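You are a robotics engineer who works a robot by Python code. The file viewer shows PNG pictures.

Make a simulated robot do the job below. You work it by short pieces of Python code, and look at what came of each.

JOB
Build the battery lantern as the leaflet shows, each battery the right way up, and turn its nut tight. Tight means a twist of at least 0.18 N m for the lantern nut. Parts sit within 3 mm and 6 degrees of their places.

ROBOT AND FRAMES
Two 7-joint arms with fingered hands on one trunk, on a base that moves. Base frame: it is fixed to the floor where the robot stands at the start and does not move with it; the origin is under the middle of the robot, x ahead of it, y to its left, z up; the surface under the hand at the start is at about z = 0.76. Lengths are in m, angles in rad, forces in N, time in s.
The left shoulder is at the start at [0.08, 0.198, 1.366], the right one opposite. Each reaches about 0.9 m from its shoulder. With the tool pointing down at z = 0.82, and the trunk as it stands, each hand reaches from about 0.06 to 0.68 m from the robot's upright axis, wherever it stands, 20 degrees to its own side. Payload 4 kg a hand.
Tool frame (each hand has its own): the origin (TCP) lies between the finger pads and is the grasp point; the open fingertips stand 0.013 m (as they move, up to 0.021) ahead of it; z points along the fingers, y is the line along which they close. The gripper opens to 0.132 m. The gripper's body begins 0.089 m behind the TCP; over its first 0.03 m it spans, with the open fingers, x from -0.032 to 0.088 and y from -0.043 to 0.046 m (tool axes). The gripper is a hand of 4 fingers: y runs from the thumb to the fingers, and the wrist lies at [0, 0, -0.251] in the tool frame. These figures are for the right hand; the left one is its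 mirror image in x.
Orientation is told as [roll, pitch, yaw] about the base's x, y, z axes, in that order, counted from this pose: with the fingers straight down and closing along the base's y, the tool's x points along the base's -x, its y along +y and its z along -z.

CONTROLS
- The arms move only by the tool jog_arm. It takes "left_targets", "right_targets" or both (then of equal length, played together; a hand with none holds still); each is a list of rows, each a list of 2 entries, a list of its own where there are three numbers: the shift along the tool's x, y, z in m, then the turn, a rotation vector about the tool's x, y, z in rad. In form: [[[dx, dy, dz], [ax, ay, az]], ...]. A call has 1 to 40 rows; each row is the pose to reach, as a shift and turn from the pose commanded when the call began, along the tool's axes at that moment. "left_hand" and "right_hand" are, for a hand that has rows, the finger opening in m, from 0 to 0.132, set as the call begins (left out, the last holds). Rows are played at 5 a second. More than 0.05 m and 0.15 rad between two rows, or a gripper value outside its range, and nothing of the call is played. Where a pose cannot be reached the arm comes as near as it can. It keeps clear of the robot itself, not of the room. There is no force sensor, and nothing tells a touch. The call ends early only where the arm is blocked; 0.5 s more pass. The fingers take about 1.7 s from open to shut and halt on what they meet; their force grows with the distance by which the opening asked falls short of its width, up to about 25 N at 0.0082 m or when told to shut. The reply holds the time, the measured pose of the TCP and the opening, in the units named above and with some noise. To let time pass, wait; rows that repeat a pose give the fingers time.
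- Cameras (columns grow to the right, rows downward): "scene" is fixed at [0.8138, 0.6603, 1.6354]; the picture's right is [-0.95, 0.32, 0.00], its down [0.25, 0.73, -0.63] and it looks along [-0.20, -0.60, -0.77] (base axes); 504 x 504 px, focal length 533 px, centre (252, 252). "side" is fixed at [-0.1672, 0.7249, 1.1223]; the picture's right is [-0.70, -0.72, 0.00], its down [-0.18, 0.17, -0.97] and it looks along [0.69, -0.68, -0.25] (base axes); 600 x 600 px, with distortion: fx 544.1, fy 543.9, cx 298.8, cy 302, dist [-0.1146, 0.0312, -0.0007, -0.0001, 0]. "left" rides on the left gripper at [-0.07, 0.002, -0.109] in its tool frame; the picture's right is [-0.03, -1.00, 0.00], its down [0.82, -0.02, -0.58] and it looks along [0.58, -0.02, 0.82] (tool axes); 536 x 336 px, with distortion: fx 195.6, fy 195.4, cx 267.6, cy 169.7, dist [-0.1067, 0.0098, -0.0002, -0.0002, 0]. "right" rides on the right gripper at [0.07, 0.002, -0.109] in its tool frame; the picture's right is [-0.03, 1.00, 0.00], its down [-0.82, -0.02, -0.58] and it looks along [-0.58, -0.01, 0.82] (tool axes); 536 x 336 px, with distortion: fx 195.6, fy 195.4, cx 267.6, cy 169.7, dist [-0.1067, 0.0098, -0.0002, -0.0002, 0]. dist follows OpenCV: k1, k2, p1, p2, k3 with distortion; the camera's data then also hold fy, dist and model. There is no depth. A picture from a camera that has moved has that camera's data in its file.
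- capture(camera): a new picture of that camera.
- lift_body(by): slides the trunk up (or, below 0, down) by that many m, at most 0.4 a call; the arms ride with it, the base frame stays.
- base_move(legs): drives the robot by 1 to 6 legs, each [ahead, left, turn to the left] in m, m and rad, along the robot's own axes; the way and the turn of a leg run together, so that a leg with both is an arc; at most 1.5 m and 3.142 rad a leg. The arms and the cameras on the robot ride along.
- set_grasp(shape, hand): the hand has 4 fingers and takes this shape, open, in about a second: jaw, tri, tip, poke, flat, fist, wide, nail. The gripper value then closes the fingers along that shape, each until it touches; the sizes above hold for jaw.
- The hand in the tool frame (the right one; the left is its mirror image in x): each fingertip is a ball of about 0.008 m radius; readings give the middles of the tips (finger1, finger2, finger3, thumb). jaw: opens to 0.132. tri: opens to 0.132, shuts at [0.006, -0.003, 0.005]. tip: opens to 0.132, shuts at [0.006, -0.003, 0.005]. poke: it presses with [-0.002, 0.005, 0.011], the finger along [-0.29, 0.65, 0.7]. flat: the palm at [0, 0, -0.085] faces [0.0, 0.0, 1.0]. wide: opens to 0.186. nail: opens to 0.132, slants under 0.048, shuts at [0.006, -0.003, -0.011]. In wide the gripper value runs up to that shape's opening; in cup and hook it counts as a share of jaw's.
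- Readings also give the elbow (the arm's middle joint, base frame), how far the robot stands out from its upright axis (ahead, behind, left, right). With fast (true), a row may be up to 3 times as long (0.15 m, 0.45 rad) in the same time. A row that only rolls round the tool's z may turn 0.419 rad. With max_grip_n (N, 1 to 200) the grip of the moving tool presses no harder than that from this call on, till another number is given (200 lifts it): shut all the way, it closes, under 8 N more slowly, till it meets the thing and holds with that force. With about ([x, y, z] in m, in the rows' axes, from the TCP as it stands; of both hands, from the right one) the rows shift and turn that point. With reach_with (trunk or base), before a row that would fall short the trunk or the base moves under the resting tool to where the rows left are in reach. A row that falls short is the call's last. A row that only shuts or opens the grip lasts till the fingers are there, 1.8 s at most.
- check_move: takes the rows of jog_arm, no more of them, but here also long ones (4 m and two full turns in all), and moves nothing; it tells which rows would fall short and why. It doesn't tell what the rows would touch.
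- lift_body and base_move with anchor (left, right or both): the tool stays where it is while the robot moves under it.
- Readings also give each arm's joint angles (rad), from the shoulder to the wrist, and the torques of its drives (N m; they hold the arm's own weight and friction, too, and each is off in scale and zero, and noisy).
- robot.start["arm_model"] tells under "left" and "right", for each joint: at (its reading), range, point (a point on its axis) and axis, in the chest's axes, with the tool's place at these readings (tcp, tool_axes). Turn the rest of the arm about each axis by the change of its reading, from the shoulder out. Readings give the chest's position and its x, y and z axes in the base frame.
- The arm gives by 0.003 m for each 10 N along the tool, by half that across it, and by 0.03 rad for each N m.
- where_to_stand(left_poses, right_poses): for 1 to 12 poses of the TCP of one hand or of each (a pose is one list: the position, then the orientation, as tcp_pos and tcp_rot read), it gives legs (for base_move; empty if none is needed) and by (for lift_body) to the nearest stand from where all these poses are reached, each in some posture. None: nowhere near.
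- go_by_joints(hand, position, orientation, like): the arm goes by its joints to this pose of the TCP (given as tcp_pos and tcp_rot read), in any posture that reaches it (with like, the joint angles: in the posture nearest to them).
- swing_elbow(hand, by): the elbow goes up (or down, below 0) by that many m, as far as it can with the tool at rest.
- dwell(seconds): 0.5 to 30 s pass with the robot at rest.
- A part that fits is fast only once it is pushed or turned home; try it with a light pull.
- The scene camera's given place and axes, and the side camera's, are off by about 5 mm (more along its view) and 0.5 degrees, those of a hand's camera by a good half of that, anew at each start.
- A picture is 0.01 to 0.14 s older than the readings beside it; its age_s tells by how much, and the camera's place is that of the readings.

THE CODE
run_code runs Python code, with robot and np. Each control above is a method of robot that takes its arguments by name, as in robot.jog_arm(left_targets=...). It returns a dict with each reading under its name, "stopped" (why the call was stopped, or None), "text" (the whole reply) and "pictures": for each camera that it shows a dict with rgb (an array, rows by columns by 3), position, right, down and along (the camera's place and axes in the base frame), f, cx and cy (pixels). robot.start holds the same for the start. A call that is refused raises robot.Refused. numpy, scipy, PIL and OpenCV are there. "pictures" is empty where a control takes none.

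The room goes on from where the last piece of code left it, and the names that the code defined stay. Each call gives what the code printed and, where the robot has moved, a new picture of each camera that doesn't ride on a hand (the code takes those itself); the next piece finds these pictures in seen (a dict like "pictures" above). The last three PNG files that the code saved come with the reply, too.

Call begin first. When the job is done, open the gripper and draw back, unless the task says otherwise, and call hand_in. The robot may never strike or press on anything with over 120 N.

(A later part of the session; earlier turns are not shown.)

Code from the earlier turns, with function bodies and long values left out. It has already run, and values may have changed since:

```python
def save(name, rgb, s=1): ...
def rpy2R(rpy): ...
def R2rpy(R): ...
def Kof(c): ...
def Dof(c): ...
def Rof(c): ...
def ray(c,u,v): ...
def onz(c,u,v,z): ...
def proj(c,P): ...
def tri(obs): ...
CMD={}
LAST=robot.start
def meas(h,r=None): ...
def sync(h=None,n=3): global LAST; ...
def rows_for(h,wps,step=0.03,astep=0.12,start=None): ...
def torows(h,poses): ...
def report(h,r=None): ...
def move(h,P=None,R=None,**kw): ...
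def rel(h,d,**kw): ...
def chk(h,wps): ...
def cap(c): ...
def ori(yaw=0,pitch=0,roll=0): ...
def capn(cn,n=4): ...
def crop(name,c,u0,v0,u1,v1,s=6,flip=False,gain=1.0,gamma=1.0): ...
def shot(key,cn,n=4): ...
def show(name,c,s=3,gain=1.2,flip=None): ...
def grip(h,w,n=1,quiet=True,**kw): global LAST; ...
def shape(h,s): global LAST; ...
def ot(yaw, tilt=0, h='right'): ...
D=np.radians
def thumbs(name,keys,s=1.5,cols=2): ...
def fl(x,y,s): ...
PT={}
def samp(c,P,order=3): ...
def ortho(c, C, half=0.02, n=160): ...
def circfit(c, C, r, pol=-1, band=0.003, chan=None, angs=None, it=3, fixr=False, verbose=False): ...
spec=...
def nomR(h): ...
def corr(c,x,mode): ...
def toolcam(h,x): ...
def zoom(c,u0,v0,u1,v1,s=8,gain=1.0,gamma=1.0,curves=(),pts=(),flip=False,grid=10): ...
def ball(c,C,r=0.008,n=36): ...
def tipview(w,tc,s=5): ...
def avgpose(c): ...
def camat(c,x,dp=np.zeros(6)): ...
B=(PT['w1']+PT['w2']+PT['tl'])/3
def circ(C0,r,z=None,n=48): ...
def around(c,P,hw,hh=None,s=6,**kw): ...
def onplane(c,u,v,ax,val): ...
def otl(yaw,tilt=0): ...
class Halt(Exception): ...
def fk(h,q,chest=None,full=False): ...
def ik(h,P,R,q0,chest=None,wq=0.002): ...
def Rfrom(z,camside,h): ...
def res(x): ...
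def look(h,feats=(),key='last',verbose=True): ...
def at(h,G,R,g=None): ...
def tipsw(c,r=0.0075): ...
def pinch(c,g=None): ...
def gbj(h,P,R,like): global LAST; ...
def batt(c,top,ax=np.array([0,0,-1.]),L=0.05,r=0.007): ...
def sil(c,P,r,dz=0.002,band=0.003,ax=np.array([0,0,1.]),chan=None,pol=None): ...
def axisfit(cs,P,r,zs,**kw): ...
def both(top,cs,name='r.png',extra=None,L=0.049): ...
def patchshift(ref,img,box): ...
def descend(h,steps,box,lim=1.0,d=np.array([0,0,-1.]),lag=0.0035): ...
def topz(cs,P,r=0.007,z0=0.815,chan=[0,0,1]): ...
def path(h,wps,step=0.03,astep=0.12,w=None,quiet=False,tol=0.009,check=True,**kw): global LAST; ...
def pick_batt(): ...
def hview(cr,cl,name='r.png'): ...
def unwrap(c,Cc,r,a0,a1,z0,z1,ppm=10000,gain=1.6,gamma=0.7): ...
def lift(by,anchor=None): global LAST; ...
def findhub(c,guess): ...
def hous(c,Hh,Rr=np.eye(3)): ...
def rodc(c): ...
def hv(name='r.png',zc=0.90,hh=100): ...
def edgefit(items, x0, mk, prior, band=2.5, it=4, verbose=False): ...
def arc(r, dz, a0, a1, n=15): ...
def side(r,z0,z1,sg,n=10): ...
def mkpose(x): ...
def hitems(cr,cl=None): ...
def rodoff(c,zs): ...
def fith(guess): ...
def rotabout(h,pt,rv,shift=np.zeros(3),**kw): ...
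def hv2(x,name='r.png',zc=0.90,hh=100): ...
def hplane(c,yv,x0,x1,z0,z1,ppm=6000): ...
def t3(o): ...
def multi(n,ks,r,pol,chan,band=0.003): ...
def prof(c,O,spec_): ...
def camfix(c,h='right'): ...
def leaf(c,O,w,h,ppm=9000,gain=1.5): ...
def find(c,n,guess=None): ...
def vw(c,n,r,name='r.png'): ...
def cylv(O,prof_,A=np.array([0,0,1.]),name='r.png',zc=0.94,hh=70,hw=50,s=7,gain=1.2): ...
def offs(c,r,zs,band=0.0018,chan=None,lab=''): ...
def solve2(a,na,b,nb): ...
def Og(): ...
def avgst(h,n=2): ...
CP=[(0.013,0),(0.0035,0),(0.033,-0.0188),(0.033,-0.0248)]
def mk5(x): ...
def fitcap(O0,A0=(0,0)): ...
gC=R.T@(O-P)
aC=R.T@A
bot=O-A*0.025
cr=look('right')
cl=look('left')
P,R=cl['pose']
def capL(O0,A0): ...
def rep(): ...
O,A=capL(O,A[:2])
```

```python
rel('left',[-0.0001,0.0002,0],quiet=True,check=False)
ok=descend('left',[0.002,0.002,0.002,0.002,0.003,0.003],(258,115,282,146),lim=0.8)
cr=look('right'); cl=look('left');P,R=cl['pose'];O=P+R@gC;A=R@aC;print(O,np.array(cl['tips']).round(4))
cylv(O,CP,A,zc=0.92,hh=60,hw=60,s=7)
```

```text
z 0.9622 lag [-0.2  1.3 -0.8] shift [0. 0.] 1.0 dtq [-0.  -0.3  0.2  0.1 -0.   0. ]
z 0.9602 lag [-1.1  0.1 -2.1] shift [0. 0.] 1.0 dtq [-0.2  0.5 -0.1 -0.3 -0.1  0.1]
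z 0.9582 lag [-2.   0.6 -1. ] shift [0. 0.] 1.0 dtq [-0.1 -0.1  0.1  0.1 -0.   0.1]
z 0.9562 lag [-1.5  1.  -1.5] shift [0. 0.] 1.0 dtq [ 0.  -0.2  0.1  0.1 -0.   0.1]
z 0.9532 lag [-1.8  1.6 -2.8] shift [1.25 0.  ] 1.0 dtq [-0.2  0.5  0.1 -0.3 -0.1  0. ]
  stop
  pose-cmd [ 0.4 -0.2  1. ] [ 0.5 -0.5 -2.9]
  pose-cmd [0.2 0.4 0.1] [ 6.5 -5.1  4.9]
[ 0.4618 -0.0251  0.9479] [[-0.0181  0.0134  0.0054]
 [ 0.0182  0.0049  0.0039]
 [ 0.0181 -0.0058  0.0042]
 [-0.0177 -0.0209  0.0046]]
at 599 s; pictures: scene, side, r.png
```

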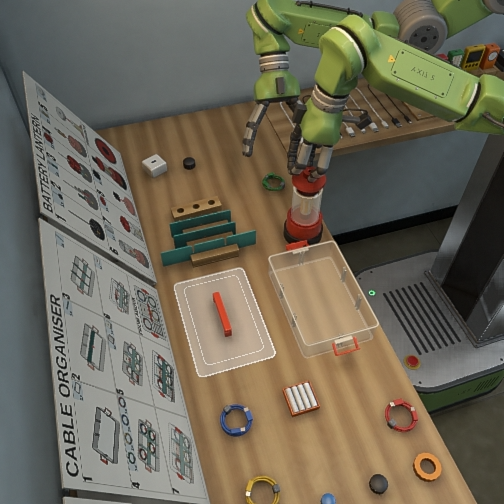

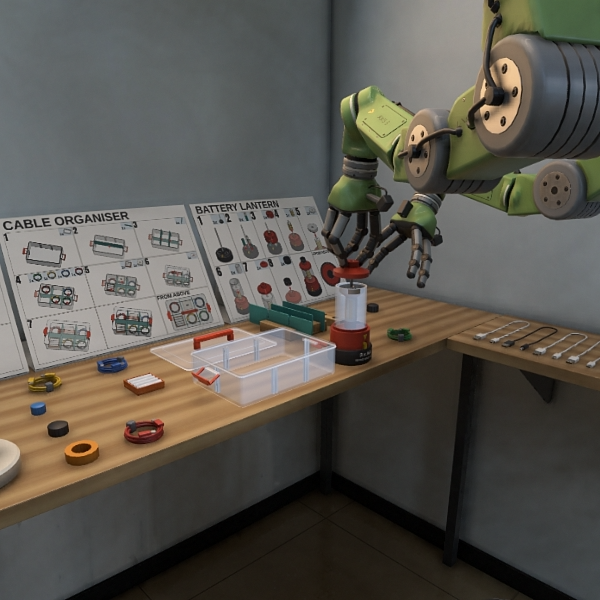

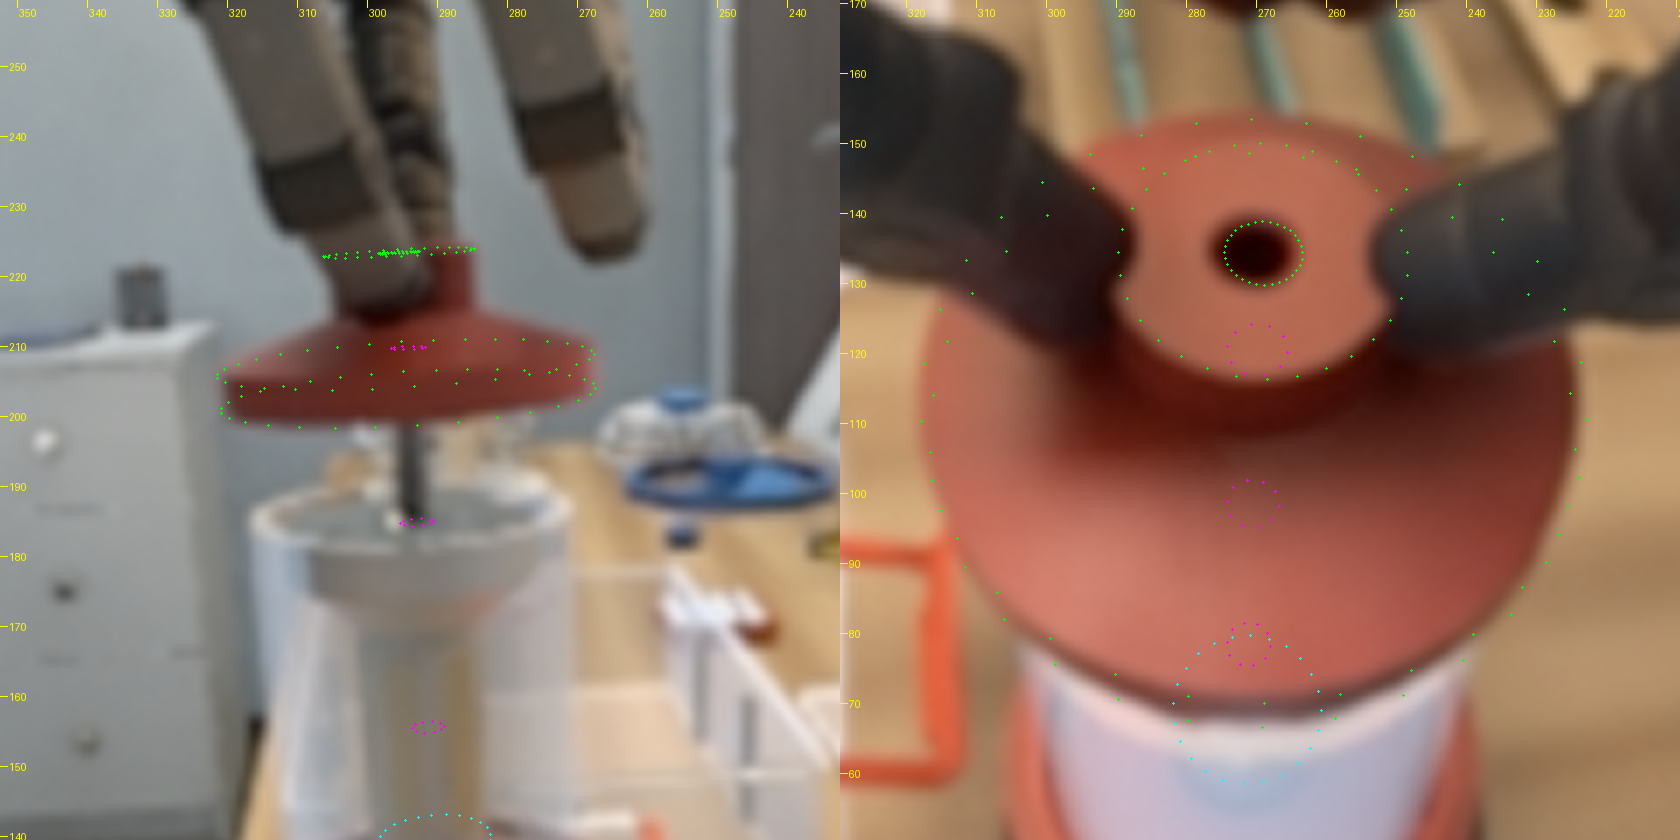

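```python
ok=descend('left',[0.002,0.002,0.002,0.003,0.003,0.003],(258,115,282,146),lim=1.6)
cr=look('right'); cl=look('left');P,R=cl['pose'];O=P+R@gC;A=R@aC;print(O,np.array(cl['tips']).round(4))
cylv(O,CP,A,zc=0.92,hh=60,hw=60,s=7)
```

```text
z 0.9512 lag [ 0.8 -2.   0.4] shift [0. 0.] 1.0 dtq [ 0.2 -0.6  0.   0.4  0.1  0. ]
z 0.9492 lag [ 1.4 -1.8  1. ] shift [0. 0.] 1.0 dtq [ 0.6 -0.9 -0.1  0.3  0.   0.1]
z 0.9472 lag [ 1.8 -1.4  1.5] shift [0. 0.] 1.0 dtq [ 0.2 -0.7  0.   0.5  0.   0.1]
z 0.9442 lag [ 0.1 -1.7  2.1] shift [0. 0.] 1.0 dtq [ 0.  -1.  -0.1  0.4  0.   0.1]
z 0.9412 lag [ 1.3 -2.3  0.6] shift [-0.25  1.5 ] 0.72 dtq [ 0.5 -0.3  0.5  0.3  0.1  0. ]
z 0.9382 lag [ 1.2 -0.9  1.7] shift [5.75 1.75] 0.33 dtq [ 0.  -0.1 -0.3  0.1  0.   0.1]
  stop
  pose-cmd [ 0.4 -0.2  1. ] [ 0.4 -0.6 -2.9]
  pose-cmd [ 1.2 -0.1  0.9] [ 5.4 -7.3  5.3]
[ 0.4629 -0.0257  0.9337] [[-0.0181  0.0134  0.0054]
 [ 0.0182  0.0049  0.0039]
 [ 0.0181 -0.0058  0.0042]
 [-0.0177 -0.0209  0.0046]]
at 604 s; pictures: scene, side, r.png
```

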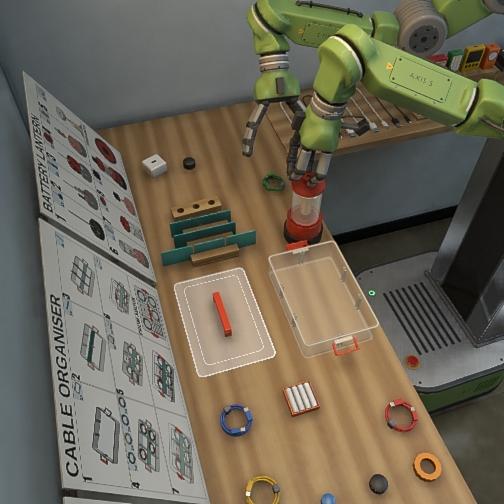

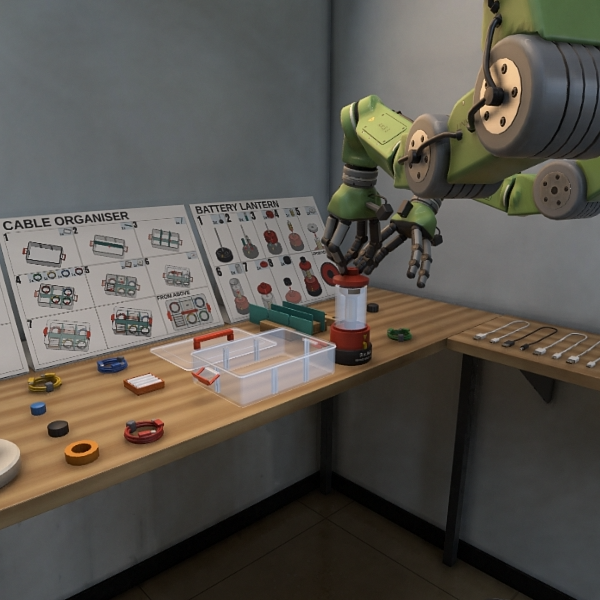

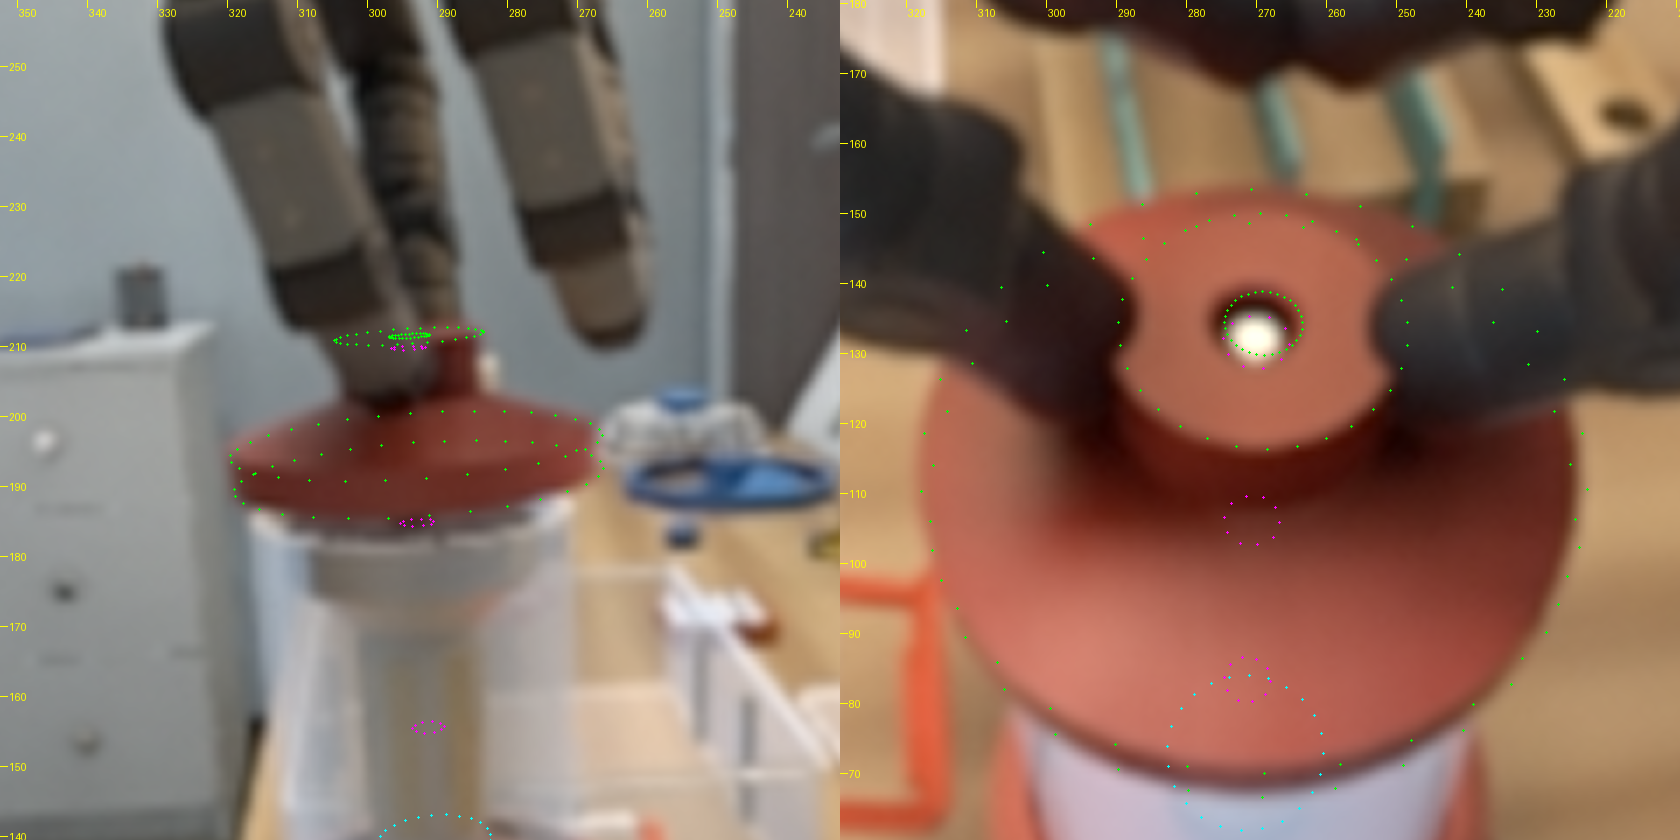

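```python
P0,tq0=avgst('left'); e0=P0-CMD['left'][0];ref=capn('left',2)['rgb']
ims=[]
for st in [0.003,0.002,0.002,0.002,0.0015,0.0015]:
    rel('left',[0,0,-st],step=0.002,quiet=True,check=False)
    P,tq=avgst('left',1)
    e=P-CMD['left'][0]-e0
    sh,q=patchshift(ref,capn('left',2)['rgb'],(250,104,292,122))
    print(np.round(CMD['left'][0]+CMD['left'][1]@gC,4),np.round(e*1e3,1),np.round(tq-tq0,1),sh,round(q,2),LAST['left_width'])
    c=look('right',verbose=False);u,v=proj(c,[B[0],B[1],0.912])
    ims.append(zoom(c,int(u)-32,int(v)-25,int(u)+32,int(v)+25,8,1.4,0.8,[],flip=True))
    if (tq-tq0)[1]<-1.6 or np.abs(sh).max()>1.2: break
while len(ims)<6: ims.append(ims[-1]*0)
save('r.png',np.vstack([np.hstack(ims[:3]),np.hstack(ims[3:6])]))
```

```text
[ 0.4617 -0.0255  0.9299] [0.1 0.  0. ] [ 0.1  0.   0.1  0.  -0.   0.  -0. ] [0. 0.] 0.99 0.0152
[ 0.4617 -0.0255  0.9279] [0.8 0.1 0.5] [ 0.3  0.4  0.  -0.  -0.3 -0.1 -0. ] [0. 0.] 1.0 0.0152
[ 0.4617 -0.0255  0.9259] [-0.6  0.3 -0.2] [ 0.3 -0.1 -0.1 -0.  -0.3 -0.2 -0. ] [-0.25  0.25] 1.0 0.0152
[ 0.4617 -0.0255  0.9239] [-1.  -1.2  0.9] [ 0.5 -0.4  0.6  0.3 -0.1 -0.1 -0. ] [-0.25  0.25] 0.99 0.0152
[ 0.4617 -0.0255  0.9224] [-0.2 -0.1  0.1] [ 0.2 -0.9 -1.1 -0.4 -0.1 -0.1 -0. ] [0.   0.25] 1.0 0.0153
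[ 0.4617 -0.0255  0.9209] [-0.1  0.2  1.4] [ 0.3 -1.7 -2.4 -1.  -0.3 -0.2 -0. ] [0.   0.25] 1.0 0.0155
at 615 s; pictures: scene, side, r.png
```

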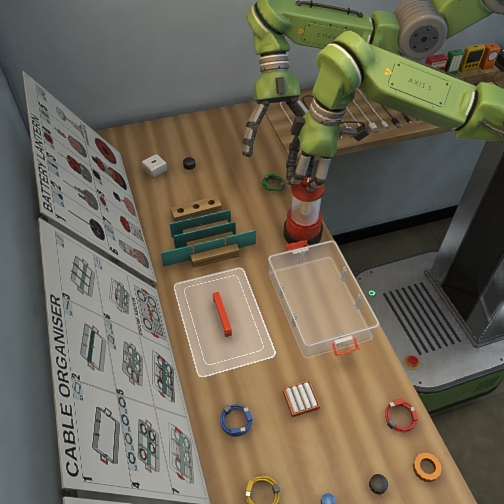

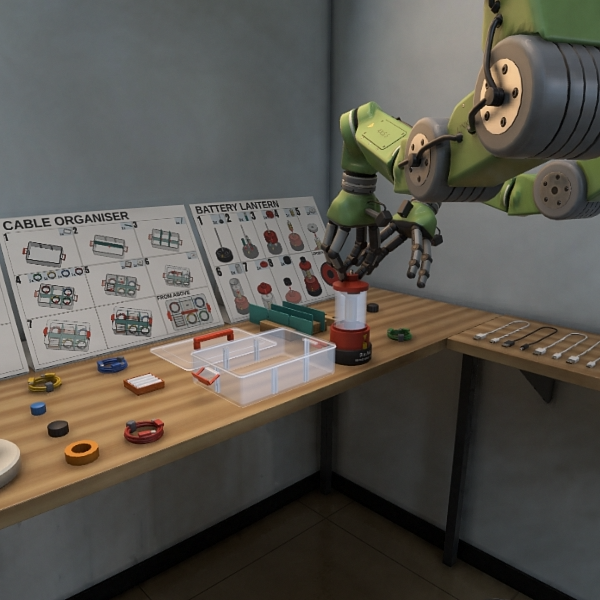

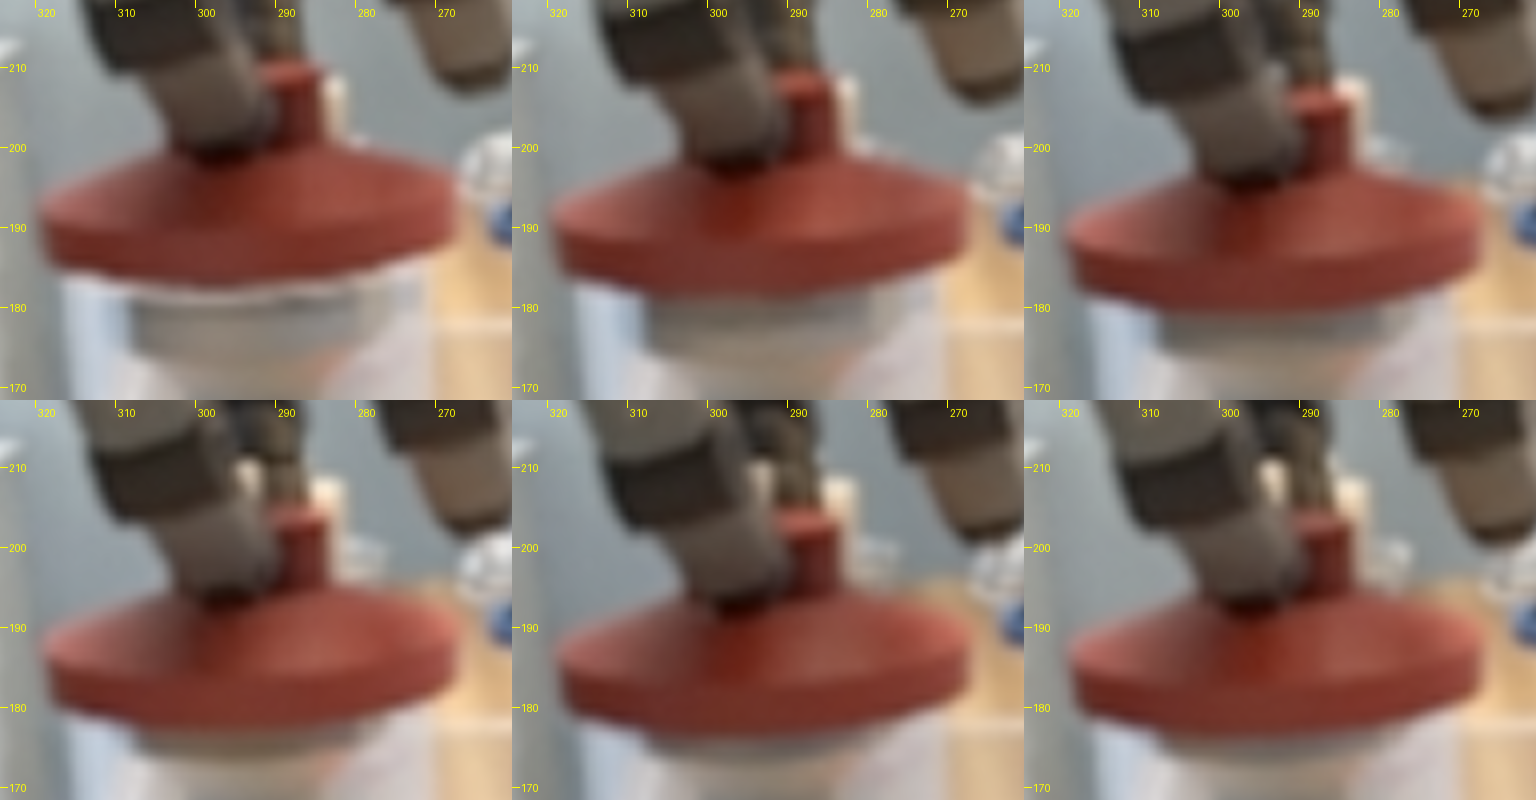

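```python
rel('left',[0,0,0.0018],quiet=True,check=False)
grip('left',0.05,6,quiet=False)
rel('left',[0,0,0.045],step=0.012,quiet=True)
cr=look('right'); cl=look('left')
O=np.array([B[0],B[1],0.9235])
cylv(O,CP,zc=0.90,hh=70,hw=55,s=7)
```

```text
left w 0.0491 [[-0.0183, 0.0324, 0.0048], [0.0178, 0.0322, 0.006], [0.0178, -0.0325, 0.006], [-0.0178, -0.0328, 0.0055]] None
  pose-cmd [ 0.4 -0.3  1. ] [ 0.5 -0.6 -2.9]
  pose-cmd [1.1 0.7 0.4] [ 5.1 -6.6  5.7]
at 620 s; pictures: scene, side, r.png
```

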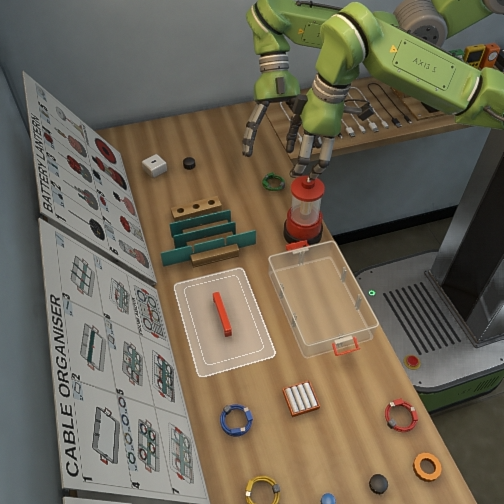

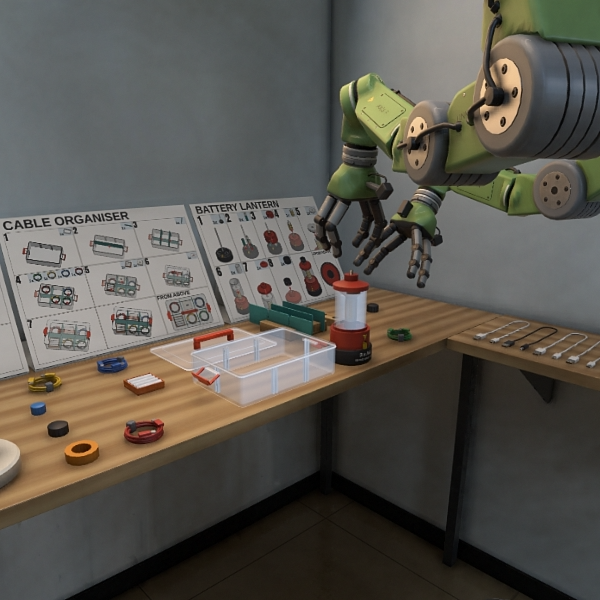

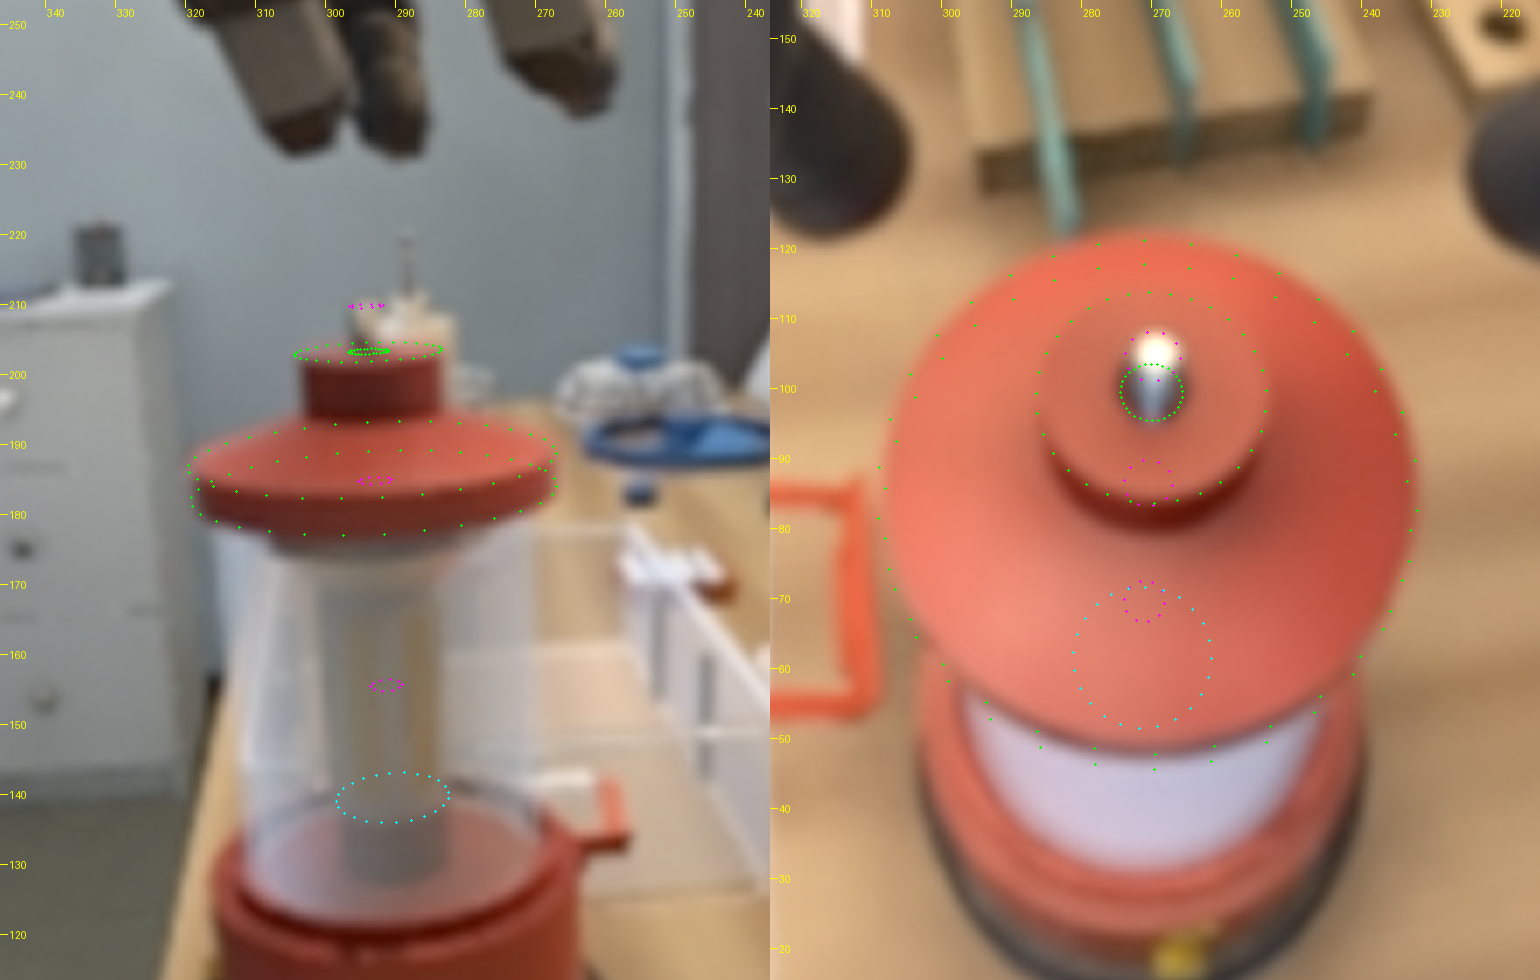

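```python
wl=[(CMD['left'][0]+[0,0.03,0.02],None),(np.array([0.47,0.10,0.97]),otl(D(-50),0.45)),(np.array([0.465,0.11,0.915]),otl(D(-88),0.7))]
r=chk('left',wl)
path('left',wl,w=0.132)
PT['nut']=np.array([0.6407,-0.3203,0.776])
Rn=ot(D(0),0)
wr=[(CMD['right'][0]+[0,-0.04,0.02],None),(np.array([0.56,-0.27,0.92]),ot(D(35),0.3)),(PT['nut']+[0,0,0.085],Rn)]
r=chk('right',wr+[(PT['nut']+[0,0,-0.002],Rn)])
```

```text
every row is in reach
left fingertips at the last pose, as now bent (base frame): [[0.432, 0.119, 0.901], [0.434, 0.091, 0.923], [0.499, 0.093, 0.924], [0.498, 0.121, 0.901]]
[left] t=622.9 pos [0.4647 0.1098 0.9161] rot [0.002 0.7   1.608] err(mm) [-0.3 -0.2  1.1] rerr [-0.     0.002  0.001] w 0.1316 stopped None
right hand would fall short: row 4 (row 4: the arm is stretched; short by 0.006 m and 0.0 rad; the last pose is in reach with the trunk moved by -0.15 m; with reach_with the robot looks for a place from which the rows are in reach)
right fingertips at the last pose, as now bent (base frame): [[0.623, -0.247, 0.769], [0.659, -0.247, 0.769], [0.659, -0.395, 0.769], [0.622, -0.395, 0.77]]
at 623 s; pictures: scene, side
```

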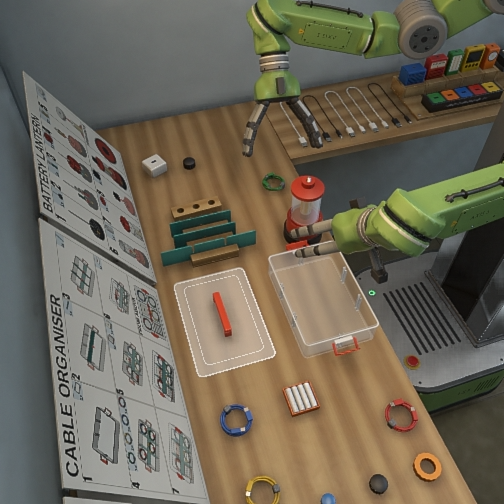

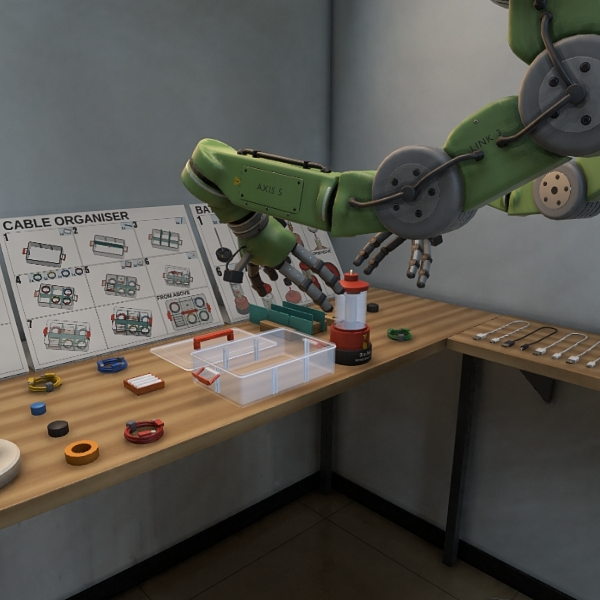

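```python
rel('left',[0,0,0.06],quiet=True)
path('right',[(CMD['right'][0]+[0,-0.04,0.03],None),(np.array([0.56,-0.27,0.97]),ot(D(25),0.2))])
lift(-0.06,None)
print(CMD, LAST.get('chest_position', [k for k in LAST if 'chest' in k]))
r=robot.set_grasp(shape='tri',hand='right');print(r['right_fingertips'],r['right_width'])
for w in (0.06,0.04,0.03,0.02):
    grip('right',w,4,quiet=False)
r=chk('right',[(PT['nut']+[0,0,0.085],Rn),(PT['nut']+[0,0,-0.002],Rn)])
```

```text
[right] t=626.7 pos [ 0.5584 -0.2705  0.9707] rot [ 0.003 -0.197  0.437] err(mm) [-1.6 -0.5  0.7] rerr [0.001 0.004 0.001] w 0.1316 stopped None
[] None [0.0017, 0.0008, 1.2757] [-0.683, 0.157]
[left] t=628.0 pos [0.4653 0.1101 0.9179] rot [0.001 0.699 1.609] err(mm) [0.3 0.1 2.9] rerr [0.001 0.001 0.003] w 0.1316 stopped None
[0.195, -0.433, 1.33, 0.998, 1.705, -2.471, -2.08] [0.1613, 0.2142, 1.0449]
[right] t=628.0 pos [ 0.5604 -0.2704  0.9101] rot [ 0.003 -0.202  0.44 ] err(mm) [ 0.4 -0.4  0.1] rerr [ 0.004 -0.001  0.004] w 0.1316 stopped None
[0.216, -0.127, 1.286, 0.801, 0.942, -2.26, -1.374] [0.2264, -0.2265, 1.0752]
{'left': (array([0.465, 0.11 , 0.915]), array([[ 0.0267, -0.9994,  0.0225],
       [-0.7644, -0.0349, -0.6438],
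       [ 0.6442,  0.    , -0.7648]])), 'right': (array([ 0.56, -0.27,  0.91]), array([[-0.8882, -0.4226,  0.1801],
       [-0.4142,  0.9063,  0.084 ],
       [-0.1987,  0.    , -0.9801]]))} ['chest position', 'chest axes']
[[0.0183, 0.0736, 0.0059], [-0.0175, 0.0745, 0.0063], [-0.0176, -0.0734, 0.0054], [0.0196, -0.0739, 0.006]] 0.1316
right w 0.0592 [[0.0179, 0.0377, 0.006], [-0.0179, 0.0377, 0.0053], [-0.0173, -0.0373, 0.0049], [0.0189, -0.0377, 0.0061]] None
right w 0.0397 [[0.0177, 0.0285, 0.0046], [-0.0184, 0.0278, 0.0048], [-0.0185, -0.0279, 0.0057], [0.0192, -0.0285, 0.0063]] None
right w 0.0301 [[0.0183, 0.0232, 0.0049], [-0.0189, 0.0225, 0.0048], [-0.0175, -0.0223, 0.0047], [0.0189, -0.0225, 0.0045]] None
right w 0.0189 [[0.0178, 0.0169, 0.0055], [-0.0181, 0.0181, 0.0047], [-0.0184, -0.0173, 0.0049], [0.018, -0.0179, 0.0065]] None
every row is in reach
right fingertips at the last pose, as now bent (base frame): [[0.623, -0.304, 0.77], [0.659, -0.303, 0.77], [0.659, -0.339, 0.77], [0.622, -0.339, 0.769]]
at 635 s; pictures: scene, side
```

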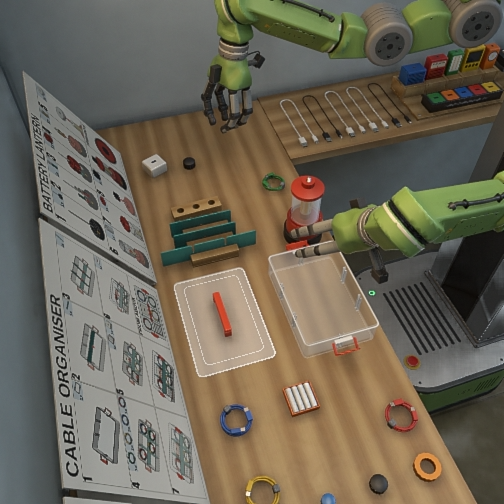

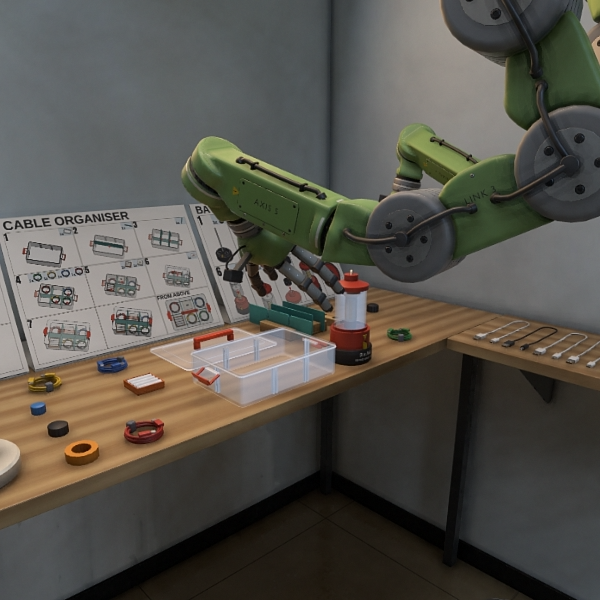

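```python
r=robot.set_grasp(shape='jaw',hand='right');LAST=r
Rn=ot(D(0),0)
move('right',at('right',PT['nut']+[0,0,0.055],Rn),Rn,w=0.052)
cr=look('right')
spec['nut']=(0.015,1,None)
save('r.png',zoom(cr,170,50,370,210,6,1.3,0.8,tipsw(cr)+[proj(cr,circ(PT['nut'],0.015,n=24)),proj(cr,circ(PT['nut'],0.015,0.761,n=24))],flip=True))
print(LAST['right_joint angles'])
```

```text
[right] t=638.4 pos [ 0.6231 -0.3201  0.8374] rot [-0.001 -0.002  0.006] err(mm) [0.4 0.2 1.4] rerr [-0.001 -0.002  0.006] w 0.0525 stopped None
  pose-cmd [1.  0.3 0.1] [-2.  -2.2  5.2]
[0.222, 0.469, 0.766, 0.4, 0.66, -1.998, -1.136]
at 639 s; pictures: scene, side, r.png
```

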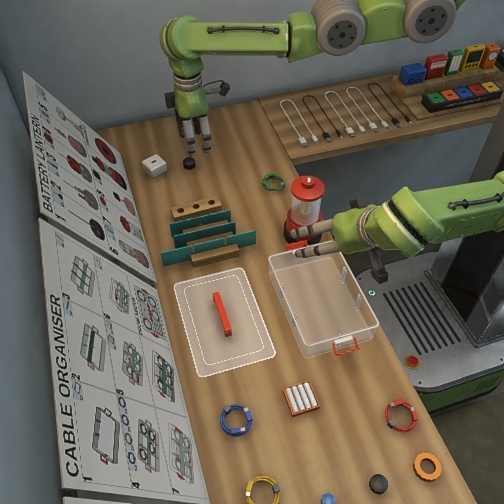

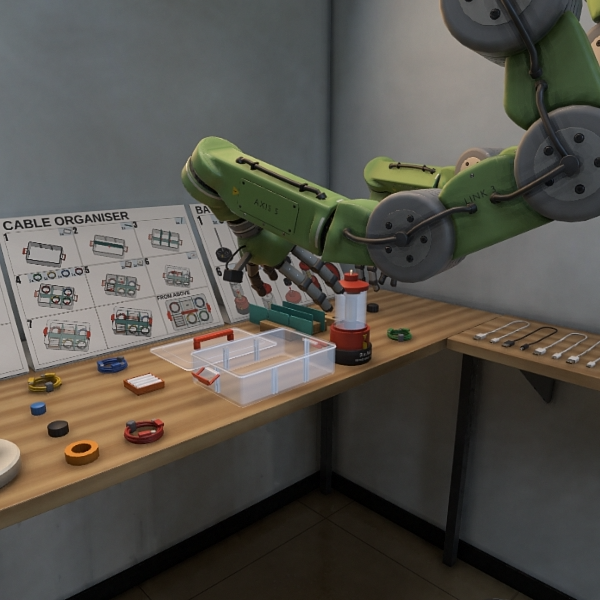

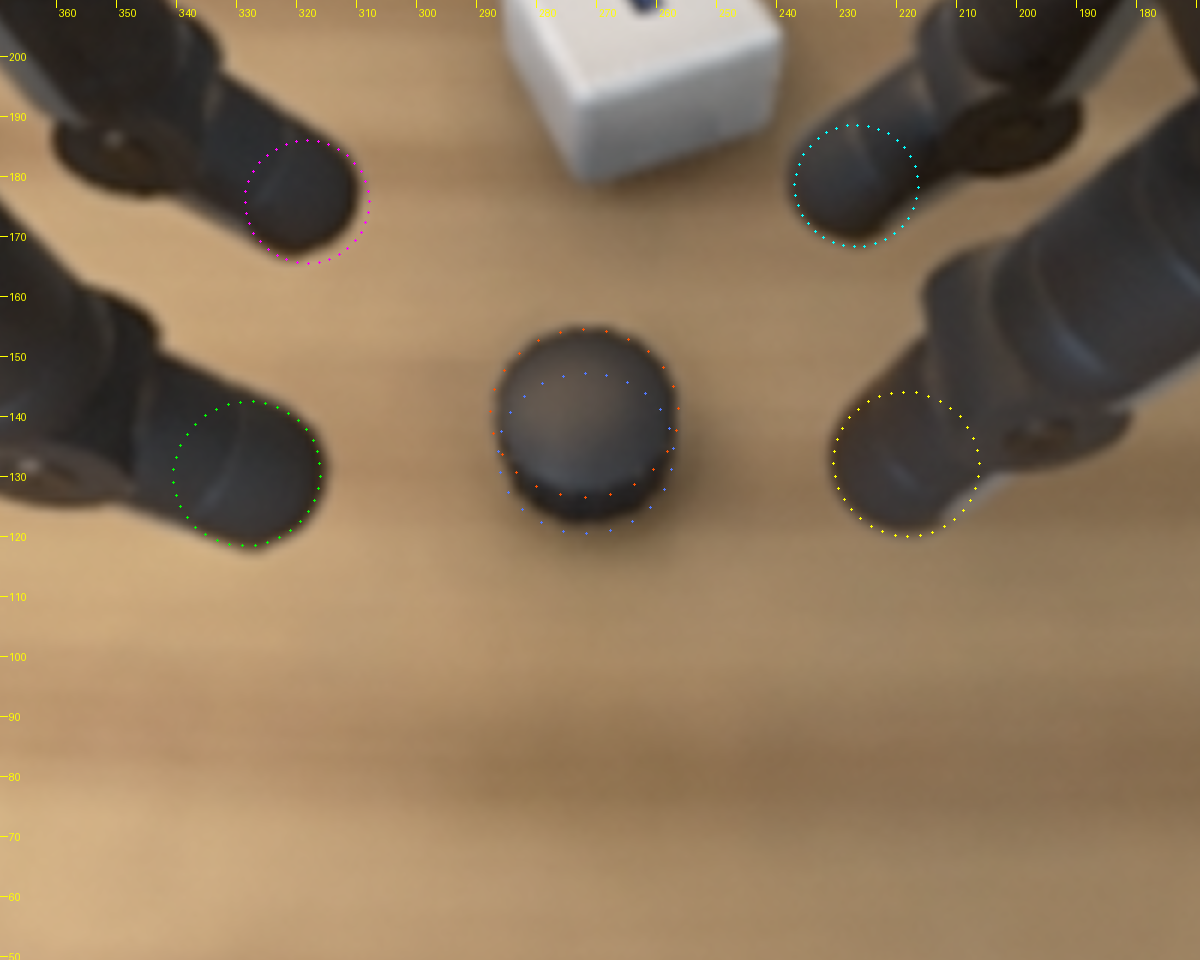

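```python
c1=cr
move('right',at('right',np.array([0.6410,-0.3203,0.790]),Rn),Rn,step=0.015,w=0.048)
cr=look('right')
def fitnut(cams,O0,r0=0.0148,h0=0.013,zb=0.761):
    def mk(x): return (np.array([x[0],x[1],zb]),np.array([0,0,1.]),x[2],x[3])
    def A_(top,a0,a1,n):
        def fn(pose,c): return arc(pose[2],pose[3] if top else 0,a0,a1,n)(pose[:2],c)
        return fn
    items=[]
    for c in cams: items+=[(c,A_(True,110,250,17),None),(c,A_(False,-65,65,15),None),(c,A_(True,-45,45,9),None)]
    x=edgefit(items,[O0[0],O0[1],r0,h0],mk,np.array([.003,.003,.002,.003]),band=2.2,verbose=True);print(np.round(x,4));return x
x=fitnut([cr],PT['nut']);x2=fitnut([c1,cr],PT['nut'])
N=np.array([x[0],x[1],0.761+x[3]])
print('pinch',pinch(cr))
save('r.png',zoom(cr,220,120,330,210,10,1.7,0.75,tipsw(cr)+[proj(cr,circ(N,x[2],n=24)),proj(cr,circ(N,x[2],0.761,n=24))],flip=True))
```

```text
[right] t=640.0 pos [ 0.6218 -0.3203  0.7961] rot [-0.001 -0.002  0.006] err(mm) [-1.2  0.   1.1] rerr [-0.001 -0.002  0.006] w 0.0479 stopped None
  pose-cmd [-1.1 -0.  -0.3] [-2.2 -1.2  6.1]
   res [(0.0, 17), (0.01, 15), (-0.07, 9)]
[ 0.6402 -0.3207  0.0146  0.0148]
   res [(0.55, 17), (0.02, 15), (-0.82, 8), (-0.21, 17), (0.97, 7), (0.07, 9)]
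[ 0.6425 -0.3206  0.0151  0.0116]
pinch [ 0.6399 -0.3202  0.7897]
at 641 s; pictures: scene, side, r.png
```

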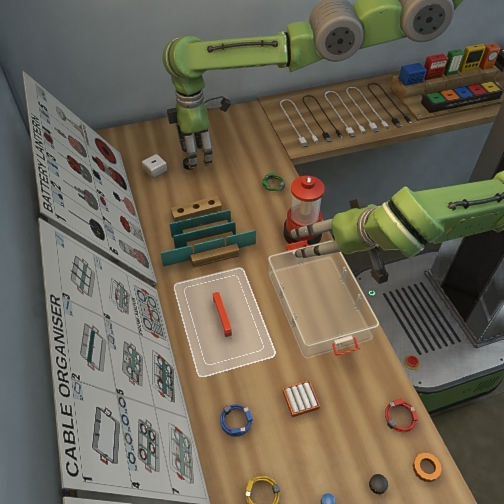

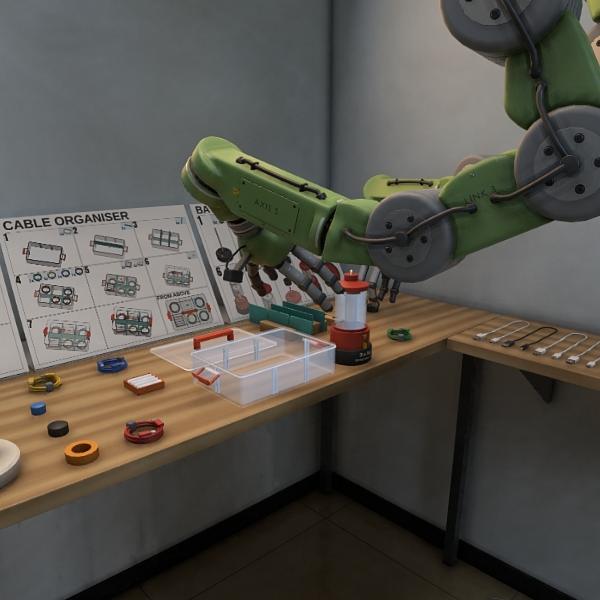

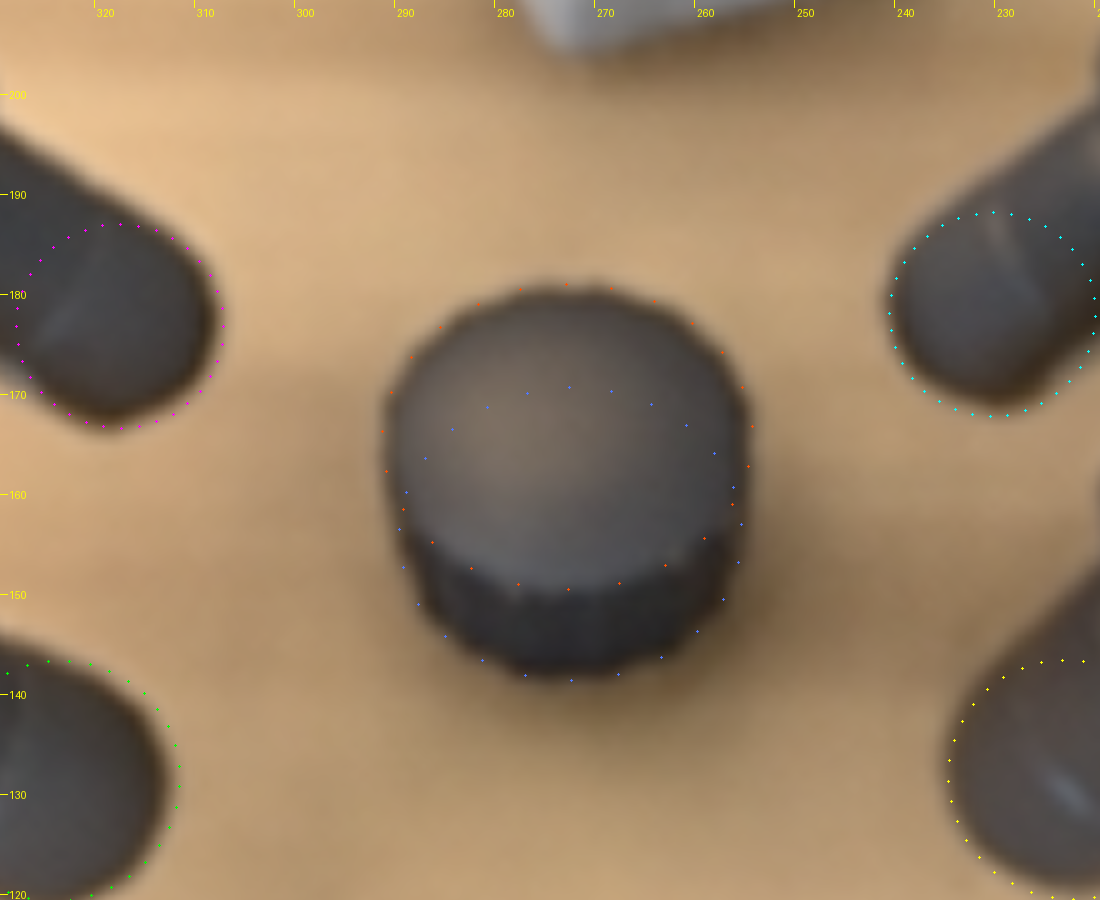

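```python
pn=pinch(cr)
rel('right',[N[0]-pn[0],N[1]-pn[1],0.7712-pn[2]],step=0.006)
cr=look('right');x=fitnut([cr],N,0.0146,0.0146);pn=pinch(cr);print(pn)
d=np.array([x[0]-pn[0],x[1]-pn[1],0.7703-pn[2]]);print(d*1e3)
if np.linalg.norm(d)<0.003:
    rel('right',d*[0.7,0.7,1],quiet=True,check=False)
    grip('right',0.0,6,quiet=False,max_grip_n=6)
    grip('right',0.0,4,quiet=False,max_grip_n=11)
cr=look('right');x=fitnut([cr],x,0.0146,0.0146)
N=np.array([x[0],x[1],0.761+x[3]]);print(N,pinch(cr))
save('r.png',zoom(cr,220,120,330,210,10,1.7,0.75,tipsw(cr)+[proj(cr,circ(N,x[2],n=24)),proj(cr,circ(N,x[2],0.761,n=24))],flip=True))
```

```text
[right] t=642.3 pos [ 0.6249 -0.3211  0.7785] rot [-0.003 -0.002  0.006] err(mm) [ 1.6 -0.3  2. ] rerr [-0.003 -0.002  0.006] w 0.0479 stopped None
  pose-cmd [ 0.5 -1.   1.8] [-0.9 -1.9  5.5]
   res [(-0.0, 17), (-0.0, 15), (0.06, 9)]
[ 0.6416 -0.3208  0.0146  0.0154]
[ 0.6418 -0.3217  0.7733]
[-0.2038  0.8632 -2.9514]
  pose-cmd [ 0.5 -1.   1.8] [-0.9 -1.9  5.6]
   res [(-0.01, 17), (0.03, 15), (-0.02, 9)]
[ 0.6417 -0.3208  0.0146  0.0152]
[ 0.6417 -0.3208  0.7762] [ 0.6418 -0.3217  0.7733]
at 643 s; pictures: scene, side, r.png
```

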